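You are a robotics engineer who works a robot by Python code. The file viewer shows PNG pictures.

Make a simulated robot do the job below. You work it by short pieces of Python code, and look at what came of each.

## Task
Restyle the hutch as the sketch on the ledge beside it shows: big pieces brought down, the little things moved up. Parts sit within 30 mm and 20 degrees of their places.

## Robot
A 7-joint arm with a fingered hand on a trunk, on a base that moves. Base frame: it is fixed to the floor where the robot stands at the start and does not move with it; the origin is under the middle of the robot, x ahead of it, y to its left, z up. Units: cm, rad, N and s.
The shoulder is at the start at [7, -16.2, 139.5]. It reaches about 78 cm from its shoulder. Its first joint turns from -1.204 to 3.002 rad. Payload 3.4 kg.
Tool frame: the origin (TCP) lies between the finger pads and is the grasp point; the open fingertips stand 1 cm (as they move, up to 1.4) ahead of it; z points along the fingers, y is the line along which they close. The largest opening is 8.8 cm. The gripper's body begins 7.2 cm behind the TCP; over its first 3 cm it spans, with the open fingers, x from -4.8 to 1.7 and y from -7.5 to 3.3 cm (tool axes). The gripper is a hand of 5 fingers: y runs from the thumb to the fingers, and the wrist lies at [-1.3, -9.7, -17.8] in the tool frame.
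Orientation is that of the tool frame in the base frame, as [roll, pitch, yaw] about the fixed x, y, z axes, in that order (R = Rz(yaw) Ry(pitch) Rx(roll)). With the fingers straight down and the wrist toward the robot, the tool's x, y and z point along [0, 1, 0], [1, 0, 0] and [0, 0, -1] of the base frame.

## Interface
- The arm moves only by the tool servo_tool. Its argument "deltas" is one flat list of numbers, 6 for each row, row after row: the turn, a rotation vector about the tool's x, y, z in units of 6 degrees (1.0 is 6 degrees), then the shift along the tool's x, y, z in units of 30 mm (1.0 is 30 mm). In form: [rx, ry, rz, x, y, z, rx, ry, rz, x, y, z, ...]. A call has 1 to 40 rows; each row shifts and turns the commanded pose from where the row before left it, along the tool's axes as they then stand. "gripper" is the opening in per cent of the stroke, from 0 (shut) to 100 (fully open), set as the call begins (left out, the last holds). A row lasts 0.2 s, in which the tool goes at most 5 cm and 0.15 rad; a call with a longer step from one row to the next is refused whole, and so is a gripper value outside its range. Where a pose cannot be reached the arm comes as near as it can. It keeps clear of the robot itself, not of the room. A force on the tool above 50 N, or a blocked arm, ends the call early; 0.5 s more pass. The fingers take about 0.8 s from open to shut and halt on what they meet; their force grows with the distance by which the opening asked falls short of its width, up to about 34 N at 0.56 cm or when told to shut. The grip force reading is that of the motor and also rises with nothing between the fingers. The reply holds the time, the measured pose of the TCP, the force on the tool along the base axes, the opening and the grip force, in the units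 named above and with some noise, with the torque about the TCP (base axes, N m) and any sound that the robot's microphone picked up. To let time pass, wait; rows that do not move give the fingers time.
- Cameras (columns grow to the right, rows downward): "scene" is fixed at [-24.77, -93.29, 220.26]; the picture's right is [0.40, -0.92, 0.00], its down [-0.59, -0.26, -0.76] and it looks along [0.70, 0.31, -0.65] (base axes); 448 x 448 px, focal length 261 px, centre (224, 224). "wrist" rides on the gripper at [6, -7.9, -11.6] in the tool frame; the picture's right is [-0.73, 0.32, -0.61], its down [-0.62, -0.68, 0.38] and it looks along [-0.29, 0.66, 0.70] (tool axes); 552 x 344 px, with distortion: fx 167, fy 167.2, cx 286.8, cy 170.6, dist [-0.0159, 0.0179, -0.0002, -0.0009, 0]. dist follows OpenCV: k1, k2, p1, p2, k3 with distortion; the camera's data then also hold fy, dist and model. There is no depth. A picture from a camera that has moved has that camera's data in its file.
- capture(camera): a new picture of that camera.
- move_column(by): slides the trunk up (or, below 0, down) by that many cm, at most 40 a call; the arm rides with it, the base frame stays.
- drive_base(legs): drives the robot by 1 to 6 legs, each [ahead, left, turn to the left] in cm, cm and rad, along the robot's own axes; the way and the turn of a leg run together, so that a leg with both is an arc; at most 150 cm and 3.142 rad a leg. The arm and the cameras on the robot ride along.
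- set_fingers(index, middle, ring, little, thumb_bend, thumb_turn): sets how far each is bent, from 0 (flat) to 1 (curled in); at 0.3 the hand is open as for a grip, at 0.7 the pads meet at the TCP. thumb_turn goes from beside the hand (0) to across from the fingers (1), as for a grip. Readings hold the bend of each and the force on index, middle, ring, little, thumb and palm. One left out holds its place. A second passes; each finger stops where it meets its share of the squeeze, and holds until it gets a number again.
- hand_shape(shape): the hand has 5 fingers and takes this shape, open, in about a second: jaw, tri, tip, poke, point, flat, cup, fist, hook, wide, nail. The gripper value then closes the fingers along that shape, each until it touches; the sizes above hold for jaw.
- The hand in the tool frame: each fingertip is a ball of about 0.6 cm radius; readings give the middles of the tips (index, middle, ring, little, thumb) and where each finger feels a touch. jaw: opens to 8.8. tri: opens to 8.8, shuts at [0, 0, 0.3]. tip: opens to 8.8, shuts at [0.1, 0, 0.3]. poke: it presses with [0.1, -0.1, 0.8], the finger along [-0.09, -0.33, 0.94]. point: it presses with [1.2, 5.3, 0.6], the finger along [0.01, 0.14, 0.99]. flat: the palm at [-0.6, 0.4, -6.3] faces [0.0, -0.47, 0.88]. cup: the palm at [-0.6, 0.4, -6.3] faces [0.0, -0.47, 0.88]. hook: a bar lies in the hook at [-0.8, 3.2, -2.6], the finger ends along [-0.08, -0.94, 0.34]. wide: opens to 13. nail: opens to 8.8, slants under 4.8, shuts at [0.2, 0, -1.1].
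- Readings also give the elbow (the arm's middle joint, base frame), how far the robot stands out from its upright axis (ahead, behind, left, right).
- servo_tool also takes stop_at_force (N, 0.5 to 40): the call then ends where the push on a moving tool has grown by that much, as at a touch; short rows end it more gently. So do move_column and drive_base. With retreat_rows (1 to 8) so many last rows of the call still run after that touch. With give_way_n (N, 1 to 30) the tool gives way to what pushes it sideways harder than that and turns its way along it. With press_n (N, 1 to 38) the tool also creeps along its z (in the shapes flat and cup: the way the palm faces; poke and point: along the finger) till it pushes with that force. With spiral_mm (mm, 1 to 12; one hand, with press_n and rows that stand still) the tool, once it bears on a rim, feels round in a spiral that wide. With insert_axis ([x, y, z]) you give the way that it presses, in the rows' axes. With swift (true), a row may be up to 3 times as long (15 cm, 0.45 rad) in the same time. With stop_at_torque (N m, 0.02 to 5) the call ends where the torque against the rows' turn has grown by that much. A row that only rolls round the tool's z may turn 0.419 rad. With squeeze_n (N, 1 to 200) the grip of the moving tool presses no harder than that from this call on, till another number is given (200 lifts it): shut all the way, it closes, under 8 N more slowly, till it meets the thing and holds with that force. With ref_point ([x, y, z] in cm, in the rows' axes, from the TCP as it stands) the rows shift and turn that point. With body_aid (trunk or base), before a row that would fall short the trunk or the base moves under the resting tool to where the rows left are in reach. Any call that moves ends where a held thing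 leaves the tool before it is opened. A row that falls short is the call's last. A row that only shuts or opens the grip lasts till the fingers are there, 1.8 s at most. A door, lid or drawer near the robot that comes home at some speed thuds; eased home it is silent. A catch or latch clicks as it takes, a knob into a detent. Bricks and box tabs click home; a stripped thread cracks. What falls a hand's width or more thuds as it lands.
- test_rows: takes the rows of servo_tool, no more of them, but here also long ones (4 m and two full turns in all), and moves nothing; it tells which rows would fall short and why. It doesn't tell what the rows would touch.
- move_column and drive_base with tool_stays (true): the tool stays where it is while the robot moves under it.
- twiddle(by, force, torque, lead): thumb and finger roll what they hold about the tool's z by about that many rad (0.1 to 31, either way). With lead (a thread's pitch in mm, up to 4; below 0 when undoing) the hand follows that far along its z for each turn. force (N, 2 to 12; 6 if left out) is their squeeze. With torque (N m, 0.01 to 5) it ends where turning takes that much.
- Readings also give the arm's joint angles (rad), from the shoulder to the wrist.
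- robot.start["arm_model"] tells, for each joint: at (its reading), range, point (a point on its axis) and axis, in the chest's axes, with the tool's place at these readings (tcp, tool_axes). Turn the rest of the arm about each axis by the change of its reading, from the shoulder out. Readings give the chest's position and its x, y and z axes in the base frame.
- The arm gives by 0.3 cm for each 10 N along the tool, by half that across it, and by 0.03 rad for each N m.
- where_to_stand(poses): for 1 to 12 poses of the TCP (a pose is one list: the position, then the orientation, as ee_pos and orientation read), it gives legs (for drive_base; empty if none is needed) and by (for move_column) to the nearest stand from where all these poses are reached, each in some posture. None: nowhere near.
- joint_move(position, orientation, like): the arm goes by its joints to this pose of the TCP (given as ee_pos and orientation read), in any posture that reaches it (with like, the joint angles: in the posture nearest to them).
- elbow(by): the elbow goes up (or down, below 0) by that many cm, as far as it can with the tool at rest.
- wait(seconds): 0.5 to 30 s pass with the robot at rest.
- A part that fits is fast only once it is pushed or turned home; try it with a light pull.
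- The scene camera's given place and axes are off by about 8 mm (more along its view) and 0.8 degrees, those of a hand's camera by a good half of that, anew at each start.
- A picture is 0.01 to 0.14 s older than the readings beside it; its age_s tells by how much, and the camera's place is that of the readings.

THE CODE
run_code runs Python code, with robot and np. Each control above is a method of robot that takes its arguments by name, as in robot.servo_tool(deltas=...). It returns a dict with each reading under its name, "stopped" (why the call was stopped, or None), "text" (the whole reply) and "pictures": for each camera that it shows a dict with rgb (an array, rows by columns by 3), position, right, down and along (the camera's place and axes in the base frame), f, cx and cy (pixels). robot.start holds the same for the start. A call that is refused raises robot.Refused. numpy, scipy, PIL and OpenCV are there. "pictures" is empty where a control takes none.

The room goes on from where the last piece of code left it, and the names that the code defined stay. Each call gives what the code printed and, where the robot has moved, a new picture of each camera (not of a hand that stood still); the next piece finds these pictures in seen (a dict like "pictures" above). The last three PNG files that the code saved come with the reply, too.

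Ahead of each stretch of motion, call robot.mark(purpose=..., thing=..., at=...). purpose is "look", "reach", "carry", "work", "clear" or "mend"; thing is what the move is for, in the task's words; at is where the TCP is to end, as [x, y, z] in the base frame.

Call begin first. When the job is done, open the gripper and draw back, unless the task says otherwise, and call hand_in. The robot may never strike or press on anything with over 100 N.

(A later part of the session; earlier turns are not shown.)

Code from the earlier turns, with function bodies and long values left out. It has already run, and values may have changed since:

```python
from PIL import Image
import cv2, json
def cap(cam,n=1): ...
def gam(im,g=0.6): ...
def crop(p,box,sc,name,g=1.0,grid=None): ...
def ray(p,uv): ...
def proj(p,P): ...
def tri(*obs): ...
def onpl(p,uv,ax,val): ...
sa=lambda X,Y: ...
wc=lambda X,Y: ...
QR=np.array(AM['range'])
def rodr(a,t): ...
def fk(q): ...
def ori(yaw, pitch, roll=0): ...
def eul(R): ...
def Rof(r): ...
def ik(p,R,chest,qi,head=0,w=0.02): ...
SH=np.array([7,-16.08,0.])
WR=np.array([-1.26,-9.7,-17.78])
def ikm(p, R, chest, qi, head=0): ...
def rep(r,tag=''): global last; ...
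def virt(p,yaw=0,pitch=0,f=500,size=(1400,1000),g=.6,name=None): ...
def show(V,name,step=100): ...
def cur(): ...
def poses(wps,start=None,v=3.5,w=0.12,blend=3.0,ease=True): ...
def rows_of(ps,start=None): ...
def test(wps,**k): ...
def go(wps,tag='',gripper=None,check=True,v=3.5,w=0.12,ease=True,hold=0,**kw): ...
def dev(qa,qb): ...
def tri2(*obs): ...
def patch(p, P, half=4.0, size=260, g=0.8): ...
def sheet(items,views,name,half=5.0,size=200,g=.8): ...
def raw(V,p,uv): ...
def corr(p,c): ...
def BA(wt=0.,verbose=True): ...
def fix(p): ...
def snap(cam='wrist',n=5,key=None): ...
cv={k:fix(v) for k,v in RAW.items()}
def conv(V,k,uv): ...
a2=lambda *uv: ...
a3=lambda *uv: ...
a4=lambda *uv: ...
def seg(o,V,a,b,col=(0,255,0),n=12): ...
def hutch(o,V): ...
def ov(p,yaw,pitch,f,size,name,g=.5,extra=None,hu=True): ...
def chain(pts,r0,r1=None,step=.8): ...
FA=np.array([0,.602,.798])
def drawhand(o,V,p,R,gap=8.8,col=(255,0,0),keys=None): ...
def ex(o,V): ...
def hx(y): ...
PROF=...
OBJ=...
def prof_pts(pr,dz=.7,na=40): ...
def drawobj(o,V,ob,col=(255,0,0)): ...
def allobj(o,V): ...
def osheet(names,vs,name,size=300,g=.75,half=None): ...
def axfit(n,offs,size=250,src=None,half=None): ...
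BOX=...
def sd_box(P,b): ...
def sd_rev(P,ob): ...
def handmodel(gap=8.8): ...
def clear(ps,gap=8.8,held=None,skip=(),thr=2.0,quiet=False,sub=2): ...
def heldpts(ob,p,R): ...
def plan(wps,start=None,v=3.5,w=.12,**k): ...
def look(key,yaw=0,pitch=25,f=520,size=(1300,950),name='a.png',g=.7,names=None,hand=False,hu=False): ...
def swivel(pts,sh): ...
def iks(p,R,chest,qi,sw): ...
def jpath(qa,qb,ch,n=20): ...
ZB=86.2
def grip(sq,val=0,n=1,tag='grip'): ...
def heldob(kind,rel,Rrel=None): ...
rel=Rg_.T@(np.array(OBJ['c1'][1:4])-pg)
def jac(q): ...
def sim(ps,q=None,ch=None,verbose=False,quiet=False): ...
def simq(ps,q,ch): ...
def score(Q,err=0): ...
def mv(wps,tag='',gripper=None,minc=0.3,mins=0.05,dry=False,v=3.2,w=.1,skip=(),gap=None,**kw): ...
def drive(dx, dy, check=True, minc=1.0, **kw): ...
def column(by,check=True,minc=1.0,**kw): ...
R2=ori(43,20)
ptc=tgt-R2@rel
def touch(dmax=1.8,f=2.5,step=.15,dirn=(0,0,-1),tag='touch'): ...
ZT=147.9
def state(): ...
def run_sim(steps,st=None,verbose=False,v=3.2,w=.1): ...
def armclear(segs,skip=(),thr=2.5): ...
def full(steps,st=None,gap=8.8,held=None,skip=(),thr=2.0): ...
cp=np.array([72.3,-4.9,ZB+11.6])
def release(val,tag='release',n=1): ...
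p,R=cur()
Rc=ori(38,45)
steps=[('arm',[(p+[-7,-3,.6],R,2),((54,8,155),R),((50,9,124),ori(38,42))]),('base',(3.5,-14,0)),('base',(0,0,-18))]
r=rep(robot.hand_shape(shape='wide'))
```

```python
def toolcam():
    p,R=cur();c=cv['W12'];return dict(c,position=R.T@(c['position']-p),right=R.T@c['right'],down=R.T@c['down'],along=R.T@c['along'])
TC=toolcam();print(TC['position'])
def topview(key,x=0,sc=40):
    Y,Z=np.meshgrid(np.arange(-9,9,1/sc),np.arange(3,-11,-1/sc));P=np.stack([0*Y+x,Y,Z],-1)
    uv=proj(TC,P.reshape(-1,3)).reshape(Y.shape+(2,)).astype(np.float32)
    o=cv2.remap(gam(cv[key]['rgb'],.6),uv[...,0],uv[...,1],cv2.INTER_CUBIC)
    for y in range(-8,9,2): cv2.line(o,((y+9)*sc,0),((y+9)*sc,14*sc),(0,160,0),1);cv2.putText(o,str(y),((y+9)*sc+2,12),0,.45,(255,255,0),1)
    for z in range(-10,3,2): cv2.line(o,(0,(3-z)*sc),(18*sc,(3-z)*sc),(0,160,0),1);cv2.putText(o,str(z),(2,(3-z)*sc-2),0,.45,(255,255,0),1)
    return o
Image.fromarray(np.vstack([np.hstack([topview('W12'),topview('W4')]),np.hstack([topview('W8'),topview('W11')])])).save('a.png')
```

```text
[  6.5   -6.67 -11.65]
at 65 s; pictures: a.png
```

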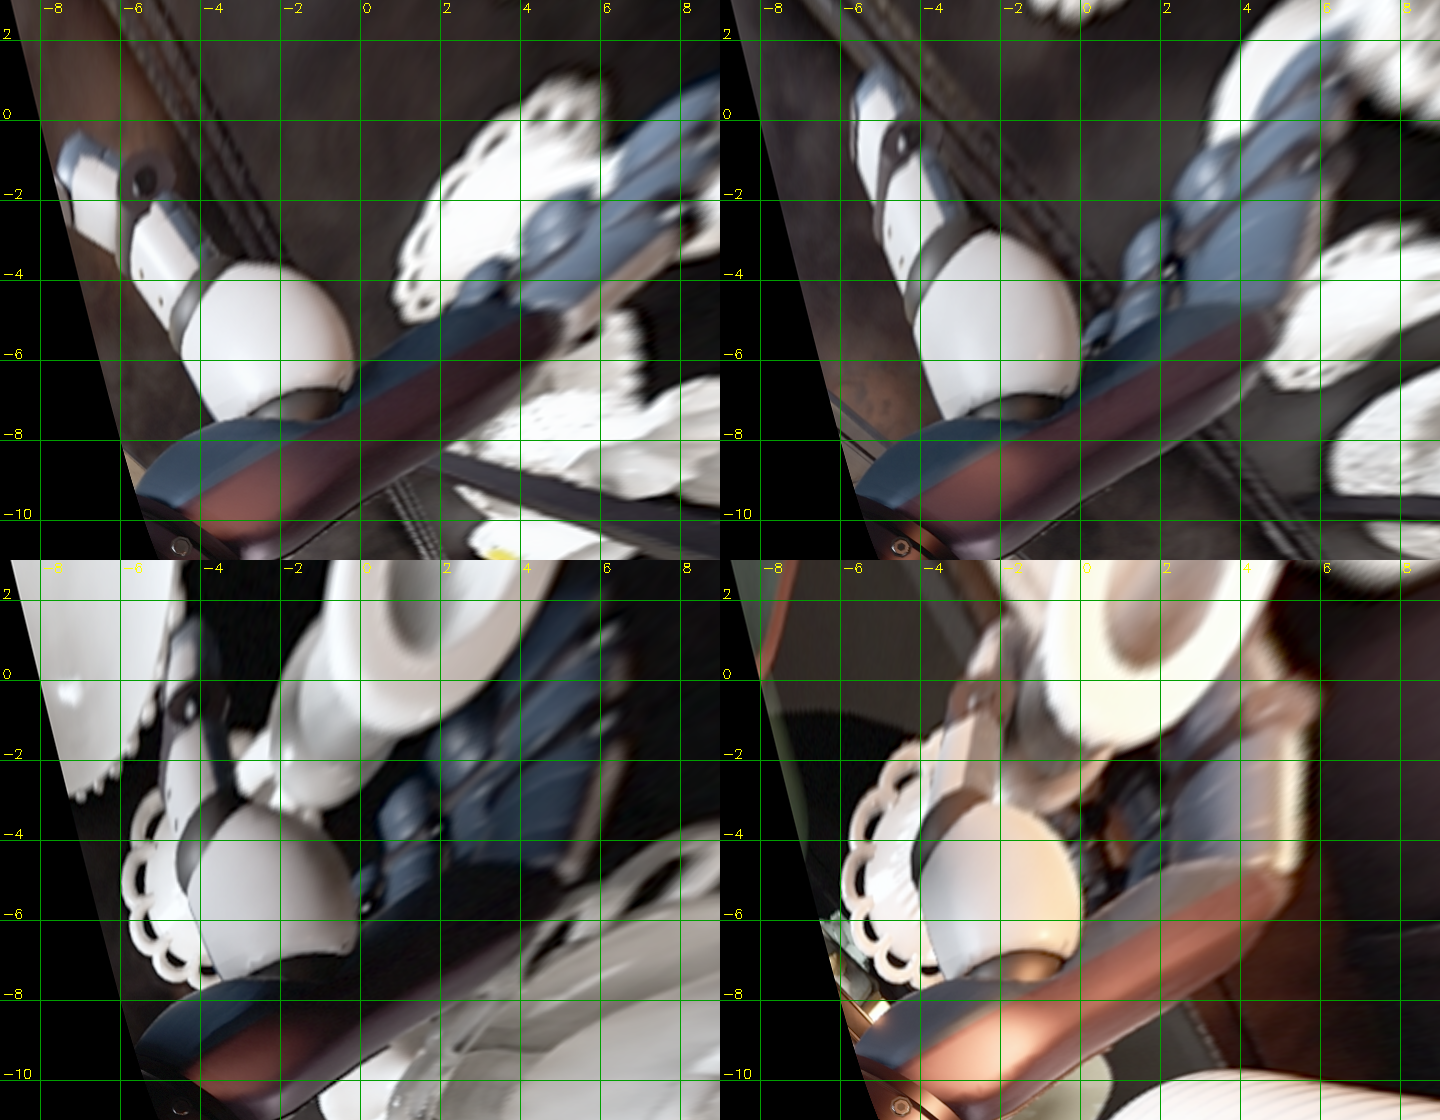

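```python
def section(key,c,half=10,h=(-1,15),sc=36,g=.9,ob=None):
    p=cv[key];d=np.array(c[:2])-p['position'][:2];d/=np.linalg.norm(d);r=np.array([d[1],-d[0],0])
    U,Z=np.meshgrid(np.arange(-half,half,1/sc),np.arange(h[1],h[0],-1/sc));P=np.array(c)+U[...,None]*r+Z[...,None]*np.array([0,0,1.])
    uv=proj(p,P.reshape(-1,3)).reshape(U.shape+(2,)).astype(np.float32)
    o=cv2.remap(gam(p['rgb'],g),uv[...,0],uv[...,1],cv2.INTER_CUBIC)
    for u in range(-int(half)+int(half)%2,int(half)+1,2): X=int((u+half)*sc);cv2.line(o,(X,0),(X,o.shape[0]),(0,140,0),1);cv2.putText(o,str(u),(X+2,12),0,.45,(255,255,0),1)
    for z in range(0,int(h[1])+1,2): Y=int((h[1]-z)*sc);cv2.line(o,(0,Y),(o.shape[1],Y),(0,140,0),1);cv2.putText(o,str(z),(2,Y-2),0,.45,(255,255,0),1)
    cv2.putText(o,key+' el %.0f'%np.degrees(np.arctan2(p['position'][2]-c[2]-(h[0]+h[1])/2,np.linalg.norm(np.array(c[:2])-p['position'][:2]))),(60,o.shape[0]-6),0,.5,(0,255,255),1)
    return o
c=OBJ['compote'][1:4]
Image.fromarray(np.vstack([np.hstack([section('W6',c),section('W4',c)]),np.hstack([section('W5',c),section('W8',c)])])).save('a.png')
```

```text
at 65 s; pictures: a.png
```

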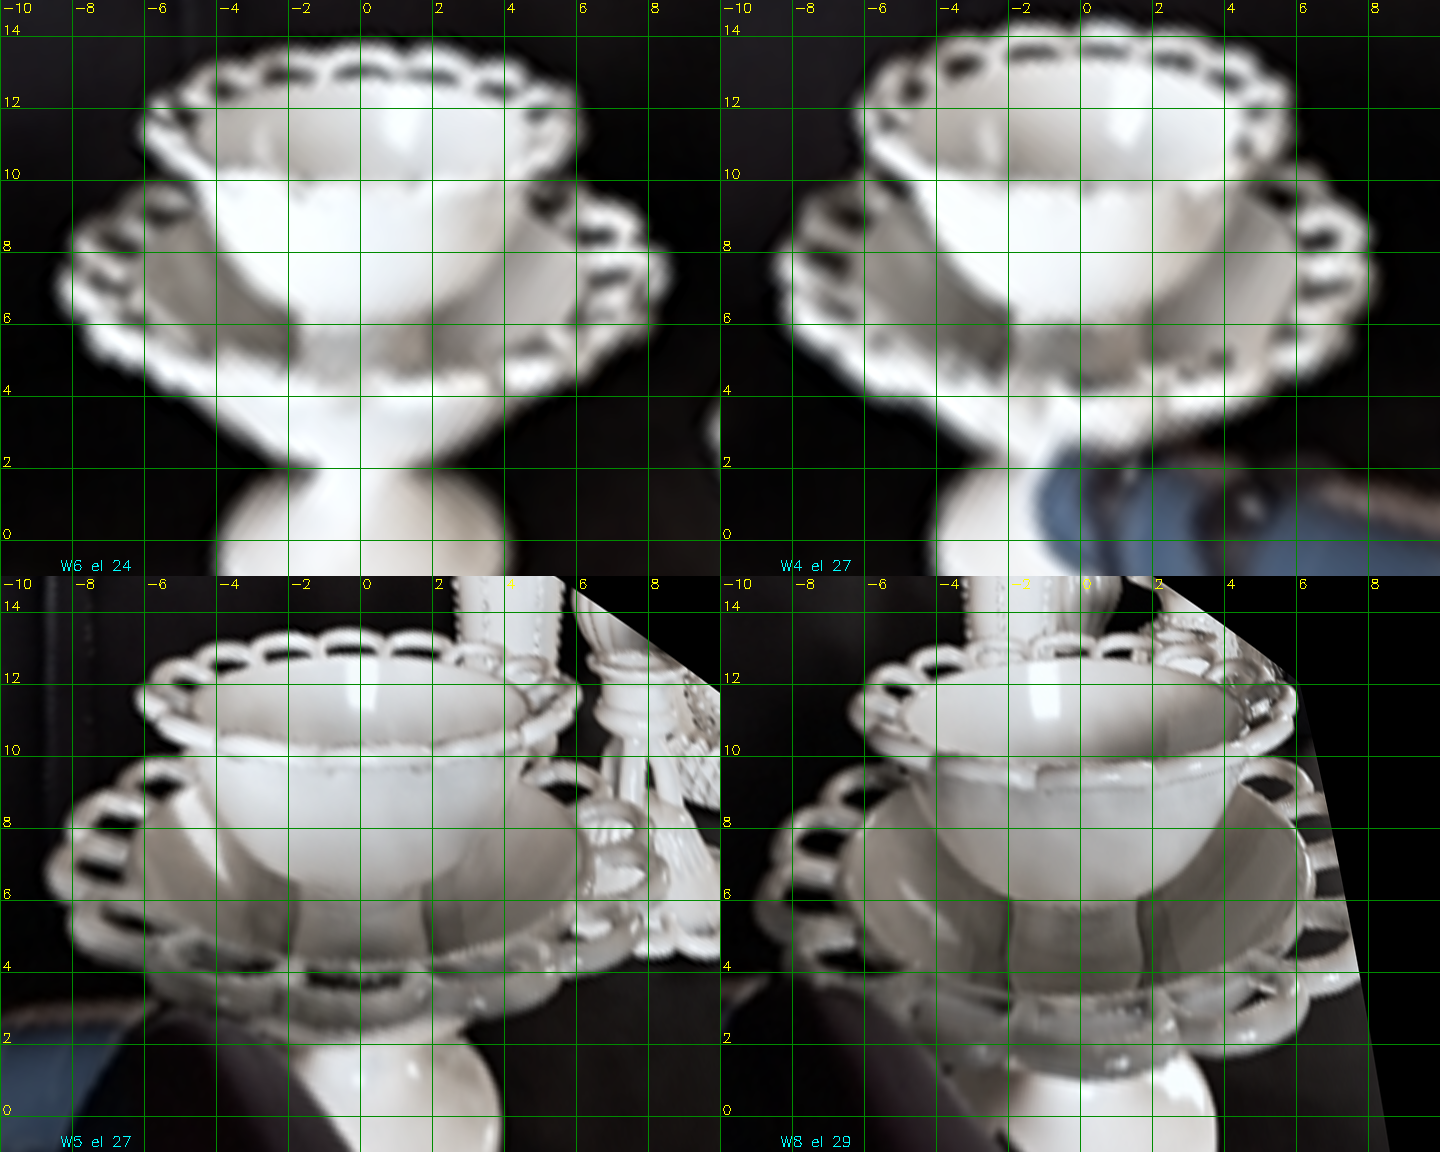

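```python
def polysd(Q,poly):
    a=np.array(poly,float);e=np.roll(a,-1,0)-a;ok=(e*e).sum(1)>1e-9;a=a[ok];e=e[ok]
    t=np.clip(((Q[:,None]-a)*e).sum(-1)/(e*e).sum(-1),0,1);D=np.linalg.norm(Q[:,None]-a-t[...,None]*e,axis=-1)
    D=np.where((np.abs(a[:,1])<1e-6)&(np.abs(e[:,1])<1e-6),99,D);d=D.min(1)
    y0=a[:,0];y1=a[:,0]+e[:,0];c=((y0>Q[:,None,0])!=(y1>Q[:,None,0]))&(Q[:,None,1]<a[:,1]+(Q[:,None,0]-y0)*e[:,1]/np.where(e[:,0]==0,1e-9,e[:,0]))
    return np.where(c.sum(1)%2==1,-d,d)
POLY={}
POLY['compote']=[(0,0),(0,4),(.7,3.6),(2,1.2),(3,1.3),(4.2,3.8),(6.6,6.3),(7.1,8.4),(7.6,8.4),(7,6),(4.8,3.6),(4.6,1.9),(6.5,1.8),(7,2.6),(8.3,3.7),(9.7,4.3),(11.1,4.75),(11.6,6),(12,6),(11.5,4.4),(9.7,3.9),(8.4,3.2),(7.3,1.8),(7.2,0)]
PROF['compote']=[(0,4),(.7,3.6),(2,1.2),(3,1.3),(4.2,3.8),(6.6,6.3),(7.3,8.4),(7.4,3),(8.3,3.7),(9.7,4.3),(11.1,4.75),(11.8,6)]
def sd_rev(P,ob):
    Q=np.stack([P[:,2]-ob[3],np.hypot(P[:,0]-ob[1],P[:,1]-ob[2])+1e-6],1)
    pr=PROF[ob[0]];return polysd(Q,POLY.get(ob[0]) or [(pr[0][0],0)]+list(pr)+[(pr[-1][0],0)])
SHAPE='wide'
def handmodel(gap=8.8):
    S={};G=[0,2.4,7,8.8,13];I=lambda v,g=gap:np.interp(g,G,v);F=[]
    for i,(x0,x1,zt) in enumerate([(0.8,.5,.3),(-.8,-.9,.3),(-2.4,-2.3,0),(-3.9,-3.6,-1.2)]):
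        g=8.8 if (SHAPE=='tri' and i>1) else gap;J=lambda v:I(v,g);ex=[0,.5,.3,0][i];dz=J([0,0,0,-.1,-1.3])
        F.append(chain([(x0,2.5,-6.1+min(zt,0)*.4),(x0*.6+x1*.4,J([2.7,3,4.2,4.6,5.2])+ex,J([-2.4,-2.5,-2.9,-3,-3.8])+min(zt,0)*.7),(x1,J([1.6,2.4,4.4,5,6.2])+ex*.6,zt+dz-1.25),(x1,g/2+.6-(.7 if i==3 and g>10 else 0),zt+dz)],.85,.6,.6))
    S['fing']=np.vstack(F)
    tip=(0,-gap/2-.6,I([.3,.2,.2,.1,-1.2]));ip=(0,I([-1.8,-2.7,-4.3,-4.5,-5.7]),I([-1.4,-1.6,-1.7,-1.8,-2.7]));mc=(0,I([-2.9,-3.2,-3.8,-3.5,-4]),I([-3.8,-4,-4.2,-4,-4.7]));me=(0,-2.2,I([-5.7,-5.8,-5.9,-5.7,-6.1]))
    S['thumb']=np.vstack([chain([(0,-1.8,-7.3),me],1.5),chain([me,mc],1.5,1.),chain([mc,ip,tip],.9,.6,.6)])
    S['palm']=np.vstack([chain([(x,2.0,-6.9),(x,-1.2,-8.7),(x,-4.8,-10.6)],1.3,2.0) for x in (.3,-1.5,-3.3)])
    S['wrist']=chain([WR+FA*8,WR+FA*4,WR],3.3,4.1)
    S['cam']=np.vstack([chain([(6.7,-8.4,-12.6),(6.5,-7,-12)],1.6),chain([(6.4,-8.4,-12.6),(1,-7,-13.5)],.8)]);return S
def palmdown(psi,a,roll=0):
    a=np.radians(a);R=np.stack([[0,1,0],[np.cos(a),0,np.sin(a)],[np.sin(a),0,-np.cos(a)]],1)
    return rodr([0,0,1],np.radians(psi))@rodr([1,0,0],np.radians(roll))@R
def side(p,R,gap,obs,name=None,sc=30,view=None,half=14):
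    # section sketch of hand spheres against round pieces, seen along tool x
    o=np.zeros((int(2*half*sc*.8),int(2*half*sc),3),np.uint8);r=np.cross([0,0,1.],view if view is not None else -R[:,0]);r=-r/np.linalg.norm(r) if view is not None else r/np.linalg.norm(r)
    px=lambda P:(int(o.shape[1]/2+sc*((P-p)@r)),int(o.shape[0]/2-sc*(P[2]-p[2])))
    for ob in obs:
        pr=POLY.get(ob[0]) or PROF[ob[0]]
        for sg in (1,-1): cv2.polylines(o,[np.array([px(np.array(ob[1:4])+sg*rr*r+[0,0,z]) for z,rr in pr])],False,(255,255,255),1)
    for k,s in handmodel(gap).items():
        for c in s: cv2.circle(o,px(p+R@c[:3]),int(c[3]*sc),dict(fing=(80,160,255),thumb=(255,200,0)).get(k,(200,80,200)),1)
    if name: Image.fromarray(o).save(name)
    return o
SHAPE='tri';psi=12;Rc=palmdown(psi,50);c=np.array(OBJ['compote'][1:4]);u=np.array([np.cos(np.radians(psi)),np.sin(np.radians(psi)),0])
cp=c-4.15*u+[0,0,9.9]+Rc[:,0]*.2
cpo=cp+Rc[:,1]*.35;cpre=cpo-6*Rc[:,2]
Image.fromarray(np.hstack([side(cpo,Rc,3.4,[OBJ['compote']]),side(cp,Rc,.4,[OBJ['compote']])])).save('a.png')
print(cp,cpre)
for bx,by in ((0,0),(-6,-3),(-6,-8)):
    print(bx,by);full([('base',(bx,by,0)),('arm',[(cpre,Rc),(cpo,Rc,1)])],gap=3.4)
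```

```text
[68.2  -5.57 96.1 ] [ 63.92  -6.48 100.22]
0 0
 arm {'lim': 0.46, 'j': 4.0, 'j2': 0.33, 'j6': -0.34, 'j4': 0.6} err 0 step 0.11 end [ 0.59  0.54 -0.3   0.9  -0.75  0.34  1.34] sw 41
score -0.44 {'lim': 0.46, 'j': 4.0, 'j2': 0.33, 'j6': -0.34, 'j4': 0.6}
clear(2 rows): []
clear(21 rows): [(0.8, 'o:compote', 'thumb', 20)]
forearm: []
-6 -3
 arm {'lim': -0.18, 'j': 4.0, 'j2': 0.33, 'j6': -0.73, 'j4': -0.44} err 2.0 step 0.52 end [ 1.14  0.28  0.07 -0.14 -0.82  0.73  0.72] sw -177
score -2.83 {'lim': -0.18, 'j': 4.0, 'j2': 0.33, 'j6': -0.73, 'j4': -0.44}
clear(4 rows): []
clear(21 rows): [(0.8, 'o:compote', 'thumb', 20)]
forearm: []
-6 -8
 arm {'lim': 0.46, 'j': 4.0, 'j2': 0.33, 'j6': -0.37, 'j4': 0.24} err 0 step 0.11 end [ 0.82  0.28 -0.23  0.54 -0.77  0.37  1.09] sw 24
score -0.47 {'lim': 0.46, 'j': 4.0, 'j2': 0.33, 'j6': -0.37, 'j4': 0.24}
clear(5 rows): []
clear(21 rows): [(0.8, 'o:compote', 'thumb', 20)]
forearm: []
at 65 s; pictures: a.png
```

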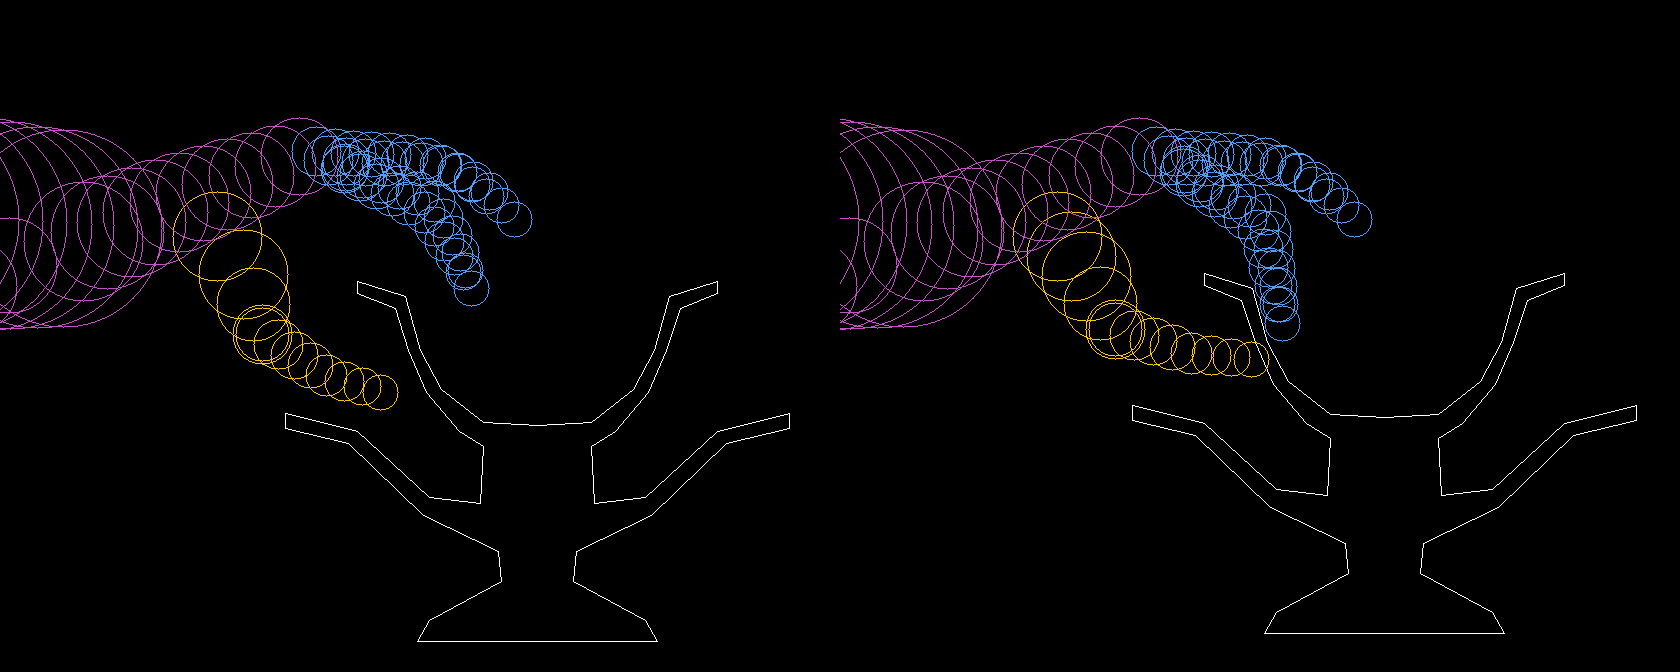

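```python
for dz in (-10,-16,-22):
  for bx,by in ((0,0),(-6,-4),(-6,-10)):
    steps=[('stay',(0,0,dz)),('base',(bx,by,0)),('arm',[(cpre,Rc),(cpo,Rc,1)])]
    sc,st=run_sim(steps);sc2,st2=run_sim([('arm',[(cp+[0,0,1.5],Rc),(np.array([45.5,-9,98.]),Rc)])],st)
    print(dz,bx,by,round(sc[0],2),sc[1],st['q'],round(swivel(fk(st['q'])[2],SH)),'|',round(sc2[0],2),st2['q'])
```

```text
-10 0 0 -0.11 {'lim': 0.3, 'j': 6.0, 'j2': 0.27, 'j6': -0.01, 'j4': 0.95} [ 0.78  0.88 -0.81  1.25 -0.09  0.01  1.18] 70 | -0.11 [-0.65  1.07  0.43  2.09 -0.19 -0.05  1.28]
-10 -6 -4 -0.17 {'lim': 0.3, 'j': 6.0, 'j2': 0.27, 'j6': -0.07, 'j4': 0.63} [ 0.98  0.66 -0.94  0.93  0.01  0.07  1.05] 67 | -0.17 [-0.17  1.11 -0.03  2.02 -0.16 -0.22  1.24]
-10 -6 -10 -0.01 {'lim': 0.3, 'j': 6.0, 'j2': 0.27, 'j6': 0.09, 'j4': 0.76} [ 0.93  0.59 -0.88  1.06 -0.17 -0.09  1.15] 61 | -0.01 [ 0.06  1.14 -0.37  2.15 -0.39 -0.46  1.46]
-16 0 0 -0.01 {'lim': 0.13, 'j': 6.0, 'j2': 0.27, 'j6': 0.09, 'j4': 1.06} [ 0.95  0.98 -0.96  1.36  0.37 -0.09  0.86] 76 | -0.01 [-0.85  1.18  0.72  2.18  0.15 -0.13  1.11]
-16 -6 -4 -0.06 {'lim': 0.13, 'j': 6.0, 'j2': 0.27, 'j6': 0.04, 'j4': 0.77} [ 1.14  0.76 -1.11  1.07  0.45 -0.04  0.78] 74 | -0.06 [-0.17  1.26  0.06  2.12  0.04 -0.31  1.21]
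-16 -6 -10 0.11 {'lim': 0.13, 'j': 6.0, 'j2': 0.27, 'j6': 0.21, 'j4': 0.89} [ 1.06  0.67 -0.97  1.19  0.17 -0.21  0.93] 66 | 0.11 [ 0.21  1.29 -0.41  2.25 -0.17 -0.55  1.42]
-22 0 0 -0.05 {'lim': -0.05, 'j': 6.0, 'j2': 0.27, 'j6': 0.21, 'j4': 1.12} [ 1.08  1.02 -0.96  1.42  0.81 -0.21  0.48] 73 | 0.08 [-1.07  1.25  1.08  2.23  0.58 -0.21  0.86]
-22 -6 -4 -0.05 {'lim': -0.05, 'j': 6.0, 'j2': 0.27, 'j6': 0.16, 'j4': 0.84} [ 1.25  0.8  -1.13  1.14  0.85 -0.16  0.43] 73 | 0.06 [-0.33  1.47  0.29  2.16  0.1  -0.36  1.37]
-22 -6 -10 -0.05 {'lim': -0.05, 'j': 6.0, 'j2': 0.27, 'j6': 0.32, 'j4': 0.95} [ 1.17  0.7  -0.99  1.25  0.44 -0.32  0.72] 66 | 0.17 [ 0.48  1.4  -0.51  2.3   0.09 -0.61  1.34]
at 65 s; pictures: none, as the robot has not moved
```

```python
def score(Q,err=0):
    m=np.minimum(Q-QR[:,0],QR[:,1]-Q).min(0);sg=min(np.linalg.svd(jac(q)[2],compute_uv=False)[-1] for q in Q)
    d=dict(lim=m.min(),j=int(m.argmin())+1,sig=sg,j2=Q[:,1].max(),j6=Q[:,5].max(),j4=Q[:,3].min(),step=np.abs(np.diff(Q,axis=0)).max() if len(Q)>1 else 0)
    return float(min(d['lim'],(sg-2.5)/10,1.52-d['j2']+.1,.33-d['step'])-err),{k:round(float(v),2) for k,v in d.items()}
for q in ([0.925,0.44,-0.67,0.794,-0.356,-0.572,2.571],[1.59,0.48,-0.686,0.799,0.843,-0.887,1.375],[0.454,1.243,-0.62,2.049,0.412,-0.925,2.131],[0.87,1.6,-1.33,2.12,2.83,0.63,0.08]): print(score(np.array([q])))
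for dz in (0,-8):
  for bx,by in ((0,0),(-3,-5),(-5,-10)):
    steps=[('base',(0,0,dz)),('base',(bx,by,0)),('arm',[(cpre,Rc),(cpo,Rc,1)])]
    sc,st=run_sim(steps);sc2,st2=run_sim([('arm',[(cp+[0,0,1.5],Rc),(np.array([45.5,-9,98.]),Rc)])],st)
    print(dz,bx,by,round(sc[0],2),sc[1],st['q'],round(swivel(fk(st['q'])[2],SH)),'|',round(sc2[0],2),sc2[1],st2['q'])
```

```text
(0.33, {'lim': 0.43, 'j': 7.0, 'sig': 5.86, 'j2': 0.44, 'j6': -0.57, 'j4': 0.79, 'step': 0.0})
(0.29954343965346253, {'lim': 0.53, 'j': 6.0, 'sig': 5.5, 'j2': 0.48, 'j6': -0.89, 'j4': 0.8, 'step': 0.0})
(0.33, {'lim': 0.46, 'j': 4.0, 'sig': 9.18, 'j2': 1.24, 'j6': -0.93, 'j4': 2.05, 'step': 0.0})
(0.019999999999999934, {'lim': 0.03, 'j': 5.0, 'sig': 6.19, 'j2': 1.6, 'j6': 0.63, 'j4': 2.12, 'step': 0.0})
0 0 0 0.22 {'lim': 0.46, 'j': 4.0, 'sig': 5.41, 'j2': 1.24, 'j6': 0.34, 'j4': 0.9, 'step': 0.11} [ 0.59  0.54 -0.3   0.9  -0.75  0.34  1.34] 41 | 0.17 {'lim': 0.68, 'j': 4.0, 'sig': 5.41, 'j2': 0.81, 'j6': 0.34, 'j4': 0.9, 'step': 0.16} [-0.43  0.77  0.23  1.84 -0.66  0.19  1.44]
0 -3 -5 0.21 {'lim': 0.46, 'j': 4.0, 'sig': 4.61, 'j2': 1.24, 'j6': 0.29, 'j4': 0.81, 'step': 0.11} [ 0.67  0.42 -0.32  0.81 -0.77  0.29  1.28] 35 | 0.15 {'lim': 0.63, 'j': 4.0, 'sig': 4.61, 'j2': 0.81, 'j6': 0.29, 'j4': 0.81, 'step': 0.18} [-0.28  0.8   0.01  1.89 -0.75 -0.01  1.51]
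0 -5 -10 0.12 {'lim': 0.46, 'j': 4.0, 'sig': 3.74, 'j2': 1.24, 'j6': 0.25, 'j4': 0.74, 'step': 0.11} [ 0.73  0.28 -0.27  0.74 -0.87  0.25  1.24] 26 | 0.12 {'lim': 0.58, 'j': 4.0, 'sig': 3.74, 'j2': 0.86, 'j6': 0.25, 'j4': 0.74, 'step': 0.2} [-0.12  0.86 -0.28  1.93 -0.89 -0.24  1.67]
-8 0 0 0.25 {'lim': 0.46, 'j': 4.0, 'sig': 6.06, 'j2': 1.24, 'j6': 0.06, 'j4': 1.2, 'step': 0.08} [ 0.72  0.82 -0.72  1.2  -0.37  0.06  1.38] 66 | 0.12 {'lim': 0.47, 'j': 4.0, 'sig': 6.73, 'j2': 1.1, 'j6': 0.06, 'j4': 1.2, 'step': 0.21} [-0.6   1.02  0.36  2.05 -0.42 -0.02  1.46]
-8 -3 -5 0.25 {'lim': 0.46, 'j': 4.0, 'sig': 6.62, 'j2': 1.24, 'j6': -0.01, 'j4': 1.13, 'step': 0.08} [ 0.81  0.7  -0.8   1.13 -0.34 -0.01  1.32] 63 | 0.12 {'lim': 0.41, 'j': 4.0, 'sig': 6.62, 'j2': 1.11, 'j6': -0.01, 'j4': 1.13, 'step': 0.21} [-0.34  1.1   0.03  2.1  -0.54 -0.24  1.57]
-8 -5 -10 0.26 {'lim': 0.46, 'j': 4.0, 'sig': 6.1, 'j2': 1.24, 'j6': -0.09, 'j4': 1.08, 'step': 0.07} [ 0.86  0.58 -0.83  1.08 -0.39 -0.09  1.32] 59 | 0.16 {'lim': 0.37, 'j': 4.0, 'sig': 6.1, 'j2': 1.16, 'j6': -0.09, 'j4': 1.08, 'step': 0.17} [ 0.02  1.16 -0.42  2.14 -0.6  -0.48  1.65]
at 65 s; pictures: none, as the robot has not moved
```

```python
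robot.mark(purpose='reach',thing='compote',at=cpo.tolist())
r=rep(robot.hand_shape(shape='tri'));SHAPE='tri'
cpre=cpo-7*Rc[:,2]
mv([((57,-7,103.5),Rc),(cpre,Rc,1.5)],gripper=42,w=.11)
print(last['fingertips'])
cv['W13']=snap(key='W13');V=look('W13',-5,15,520,(1300,900),hand=True)
```

```text
t 65.7 pos [53.41, -5.31, 105.92] F [-0.2, -0.3, 0.2] M [0.0, 0.0, 0.0] gap 8.56 ff [0.0, 0.0, 0.0, 0.0, 0.1, 0.1] q [0.442, 1.241, -0.609, 2.047, 0.41, -0.925, 2.128] elb [13.78, -19.55, 117.47] base [-0.01, 25.57, -0.009] chz 126.91  
clear(19 rows): []
  joints 0.21 {'lim': 0.47, 'j': 4.0, 'sig': 4.8, 'j2': 1.25, 'j6': 0.11, 'j4': 1.36, 'step': 0.12} step 0.12
 t 70.0 pos [63.27, -6.71, 100.58] F [0.1, -0.4, -0.1] M [0.02, 0.0, -0.03] gap 3.62 ff [0.0, 0.1, 0.0, 0.1, 0.1, 0.0] q [0.408, 0.81, -0.407, 1.356, -0.862, 0.101, 1.731] elb [18.03, -12.37, 107.63] base [-0.01, 25.57, -0.009] chz 126.88  
[[0.66, 2.34, 0.29], [-0.84, 2.45, 0.38], [-2.08, -0.56, -4.59], [-3.04, -0.72, -5.21], [-0.03, -2.51, 0.35]]
at 70 s; pictures: scene, wrist, a.png
```

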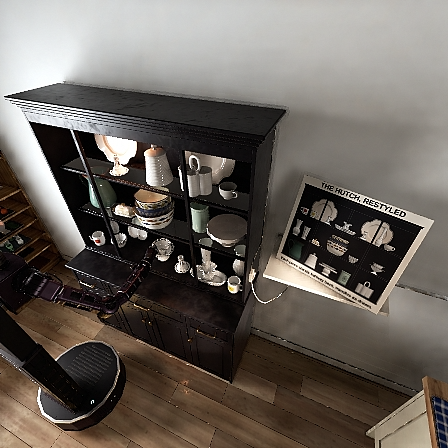

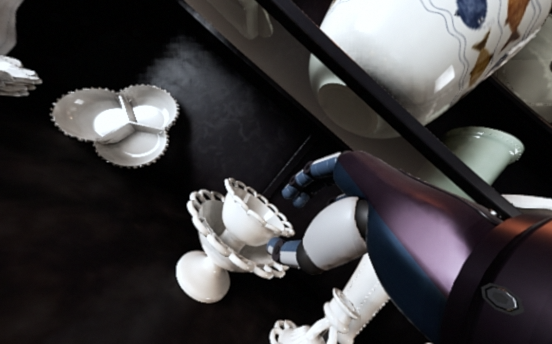

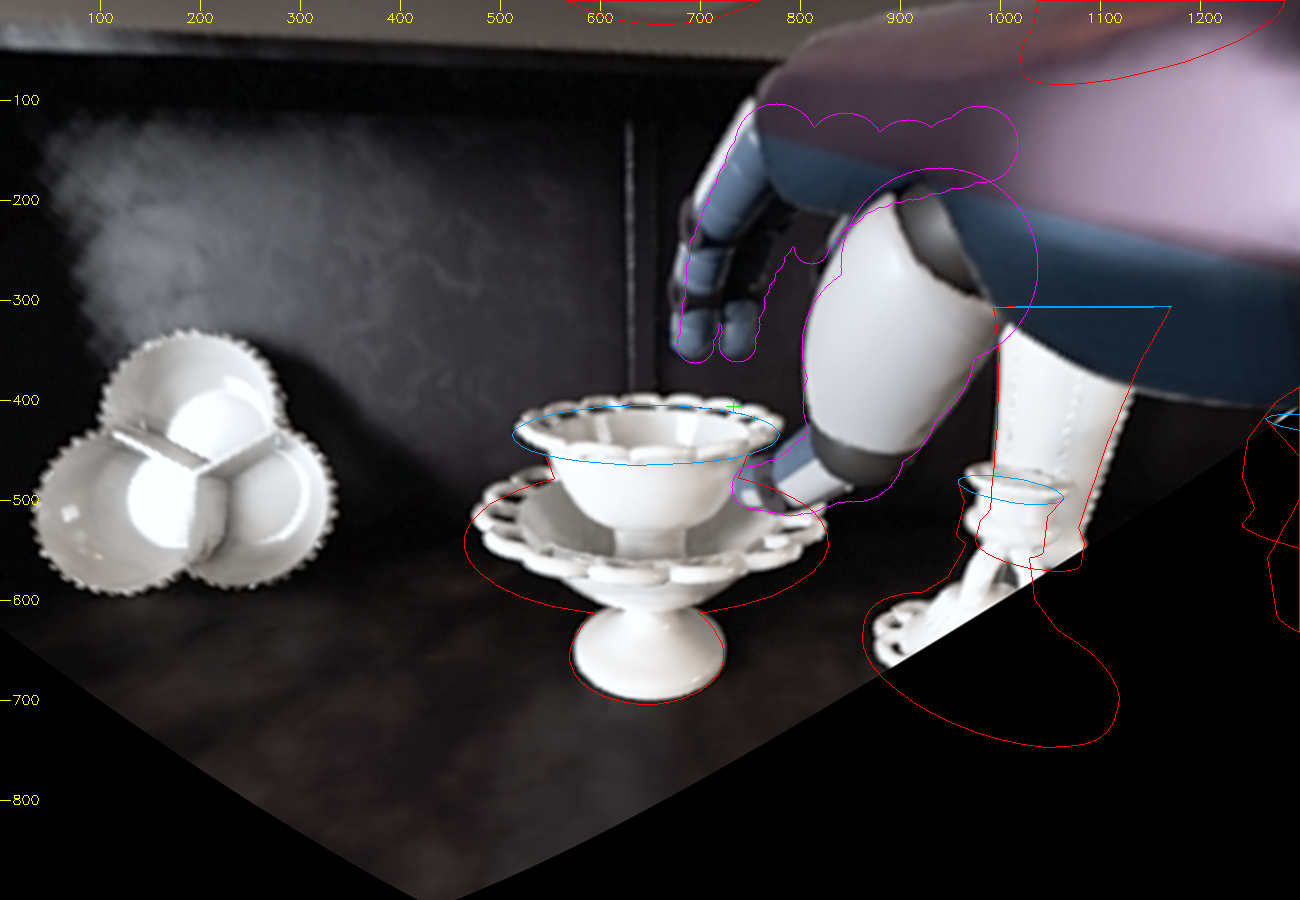

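```python
vv={k:cv[k] for k in ('W4','W5','W6','W7','W12','W13')}
it=dict(rc=(85.1,24,92.2),rr=(85.6,19.6,95.4),rb=(83.6,24,88),c2t=(69.8,-21.3,95.4),c1n=(79.8,9.8,95.4))
PT3=sheet(it,vv,'a.png',half=3,size=240,g=.9)
def rings(o,V,c,rs,col=(255,0,0)):
    a=np.linspace(0,2*np.pi,60)
    for h,r in rs: cv2.polylines(o,[proj(V,np.c_[c[0]+r*np.cos(a),c[1]+r*np.sin(a),0*a+c[2]+h]).round().astype(np.int32)],True,col,1,cv2.LINE_AA)
c=np.array(OBJ['compote'][1:4]);ims=[]
for k in ('W13','W5','W8','W12','W6','W7'):
    V=patch(cv[k],c+[0,0,7],10.5,520,.9);o=V['rgb'].copy();rings(o,V,c,[(12.1,6),(11.6,4.5),(8.1,8.4),(7.4,6.2),(.2,4)]);ims.append(o)
Image.fromarray(np.vstack([np.hstack(ims[:3]),np.hstack(ims[3:])])).save('b.png')
```

```text
at 70 s; pictures: a.png, b.png
```

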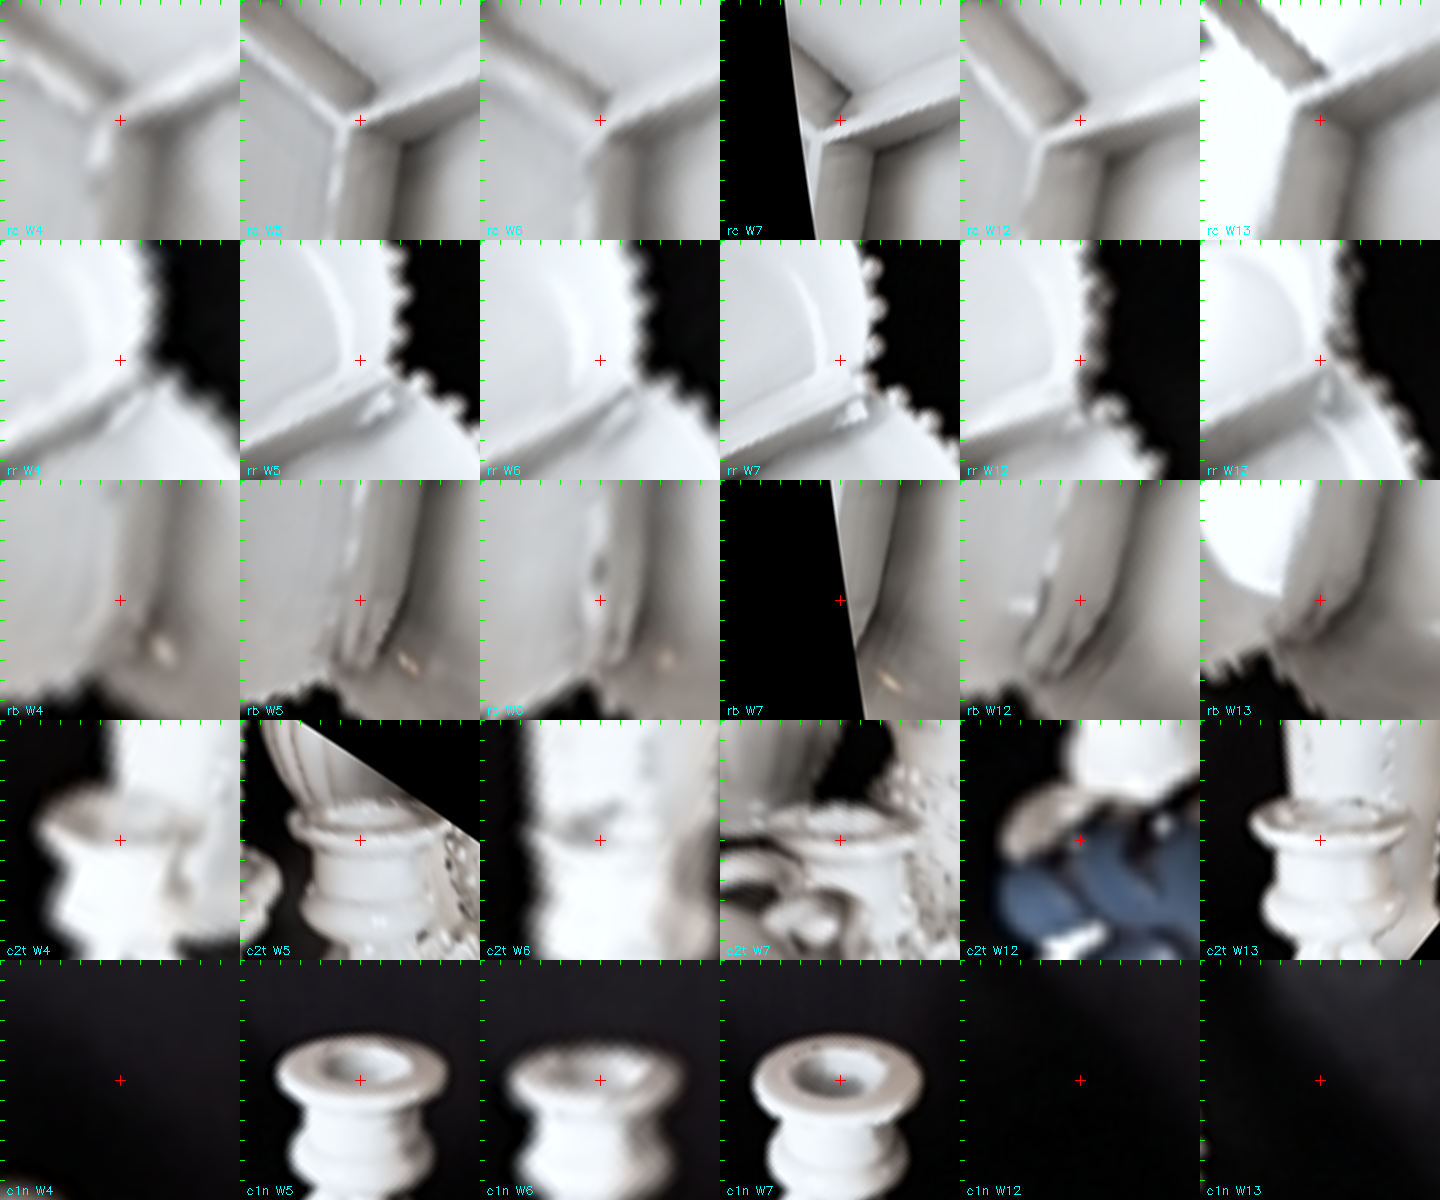

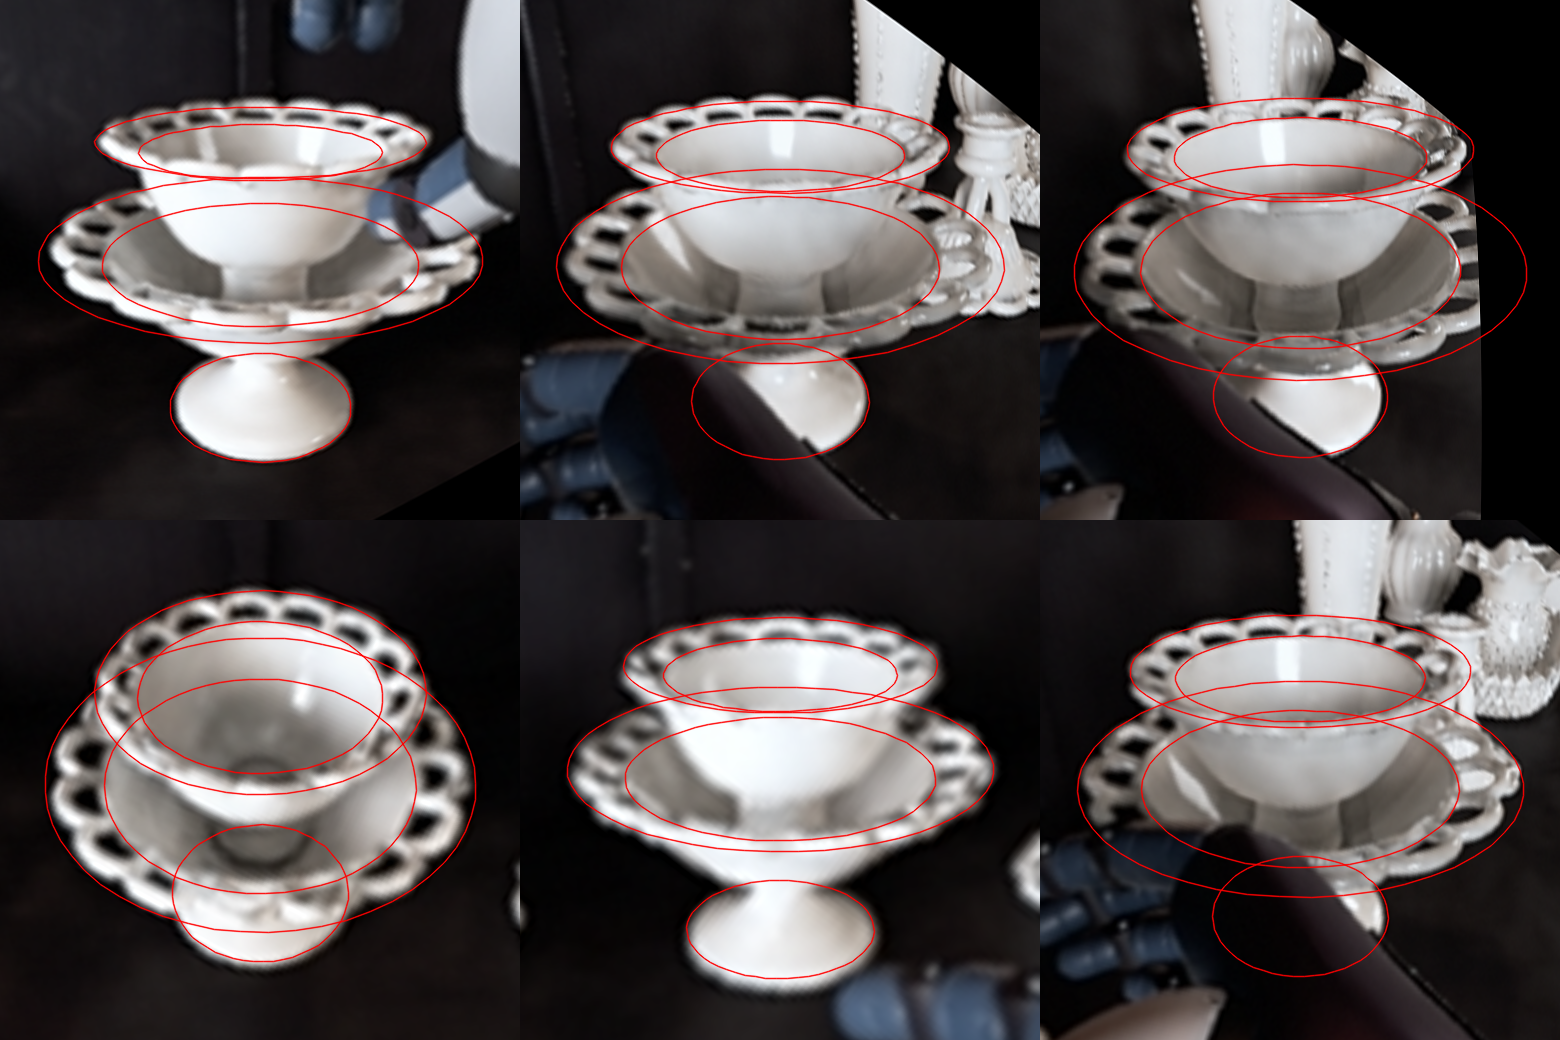

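```python
POLY['compote']=[(0,0),(0,4),(.7,3.6),(2.4,1.2),(3.6,1.3),(5,3.8),(7.5,6.4),(8,7.9),(8.5,7.9),(7.9,6),(5.6,3.6),(5.4,1.9),(7,1.8),(7.5,2.6),(8.8,3.7),(10.2,4.3),(11.5,4.8),(11.95,5.9),(12.35,5.9),(11.85,4.45),(10.2,3.95),(8.9,3.3),(7.8,1.8),(7.7,0)]
PROF['compote']=[(0,4),(.7,3.6),(2.4,1.2),(3.6,1.3),(5,3.8),(7.5,6.4),(8.3,7.9),(8.4,3.4),(10.2,4.3),(11.5,4.8),(12.25,5.9)]
c=np.array([72.35,-4.85,ZB]);OBJ['compote']=('compote',*c)
SHAPE='jaw'
cp=c-4.2*u+[0,0,10.35]+Rc[:,0]*.7;cpo=cp+Rc[:,1]*.55
p,R=cur();clear([(p,R)],gap=8.8,thr=4)
robot.mark(purpose='reach',thing='compote',at=cp.tolist())
r=rep(robot.hand_shape(shape='jaw'))
mv([(cpo-4.5*Rc[:,2],Rc,.5),(cpo,Rc,.5)],gripper=33,gap=2.9,stop_at_force=2.5,minc=0.1)
print(last['fingertips'])
cv['W14']=snap(key='W14');V=look('W14',-15,10,520,(1300,900),hand=True,g=.9)
```

```text
clear(1 rows): []
 t 70.9 pos [63.3, -6.72, 100.59] F [0.4, 0.1, -0.3] M [-0.01, -0.02, -0.02] gap 8.17 ff [0.0, 0.0, 0.0, 0.0, 0.1, 0.0] q [0.41, 0.81, -0.408, 1.354, -0.862, 0.101, 1.731] elb [18.0, -12.38, 107.61] base [-0.01, 25.57, -0.009] chz 126.88  
clear(16 rows): [(0.5, 'o:compote', 'thumb', 15)]
  joints 0.25 {'lim': 0.92, 'j': 4.0, 'sig': 5.01, 'j2': 0.81, 'j6': 0.33, 'j4': 0.95, 'step': 0.04} step 0.04
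 t 75.3 pos [68.42, -4.84, 97.01] F [0.2, 0.3, -0.1] M [-0.02, 0.01, -0.02] gap 2.95 ff [0.1, 0.1, 0.0, 0.0, 0.0, 0.0] q [0.569, 0.534, -0.278, 0.969, -0.894, 0.309, 1.47] elb [23.59, -5.9, 105.61] base [-0.01, 25.57, -0.009] chz 126.9  
[[0.51, 2.16, 0.31], [-0.97, 1.88, 0.3], [-2.33, 2.06, 0.05], [-3.61, 2.28, -0.94], [-0.03, -2.12, 0.17]]
at 75 s; pictures: scene, wrist, a.png
```

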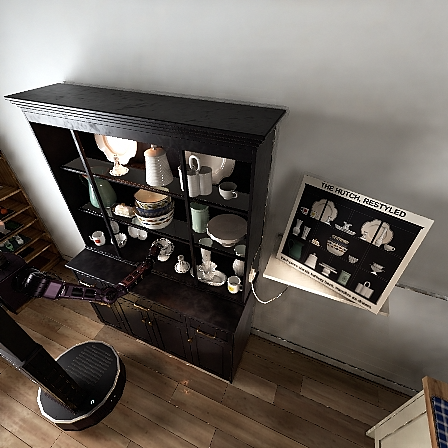

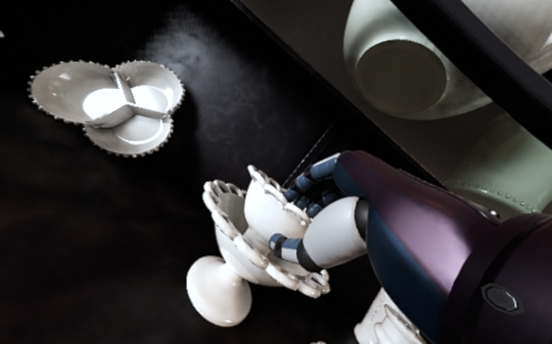

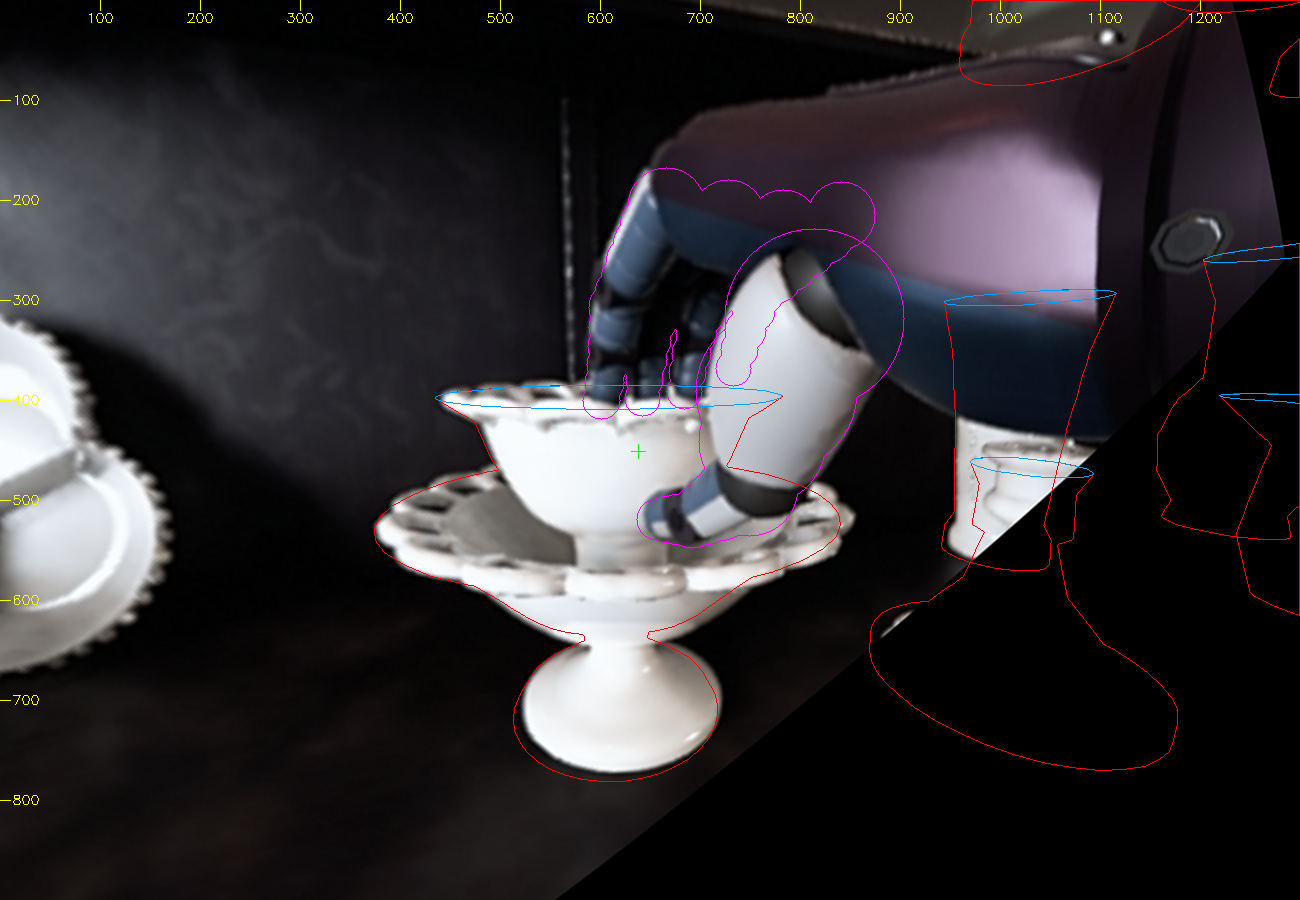

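```python
p,R=cur();tp=cp+[0,0,-.1]
ps=[(p+(tp-p)*t,Rc) for t in (.5,1,1,1,1,1)]
r=rep(robot.servo_tool(deltas=rows_of(ps),gripper=0,squeeze_n=20));print(r['fingertips'],r.get('touch'),r.get('mean force'),r['gripper_force'])
cv['W15']=snap(key='W15');V=look('W15',-15,10,520,(1300,900),g=.9,names=['compote'])
```

```text
t 77.6 pos [67.98, -4.98, 96.32] F [-1.0, 0.1, -0.6] M [0.02, 0.06, 0.04] gap 0.41 ff [8.2, 2.0, 2.2, 0.6, 12.4, 0.0] q [0.553, 0.531, -0.262, 0.967, -0.888, 0.319, 1.452] elb [23.15, -5.78, 105.27] base [-0.01, 25.57, -0.009] chz 126.89  
[[0.63, 0.84, 0.28], [-0.82, 0.48, 0.14], [-2.28, 0.39, 0.05], [-3.55, 0.9, -1.13], [0.11, -0.75, 0.18]] [[0.77, 0.71, -0.04], [-0.84, 0.0, 0.04], [-2.53, 0.01, -0.21], [-3.53, 0.67, -0.51], [-0.03, -0.48, 0.38]] [-0.36, 0.08, 0.52] 14.7
at 78 s; pictures: scene, wrist, a.png
```

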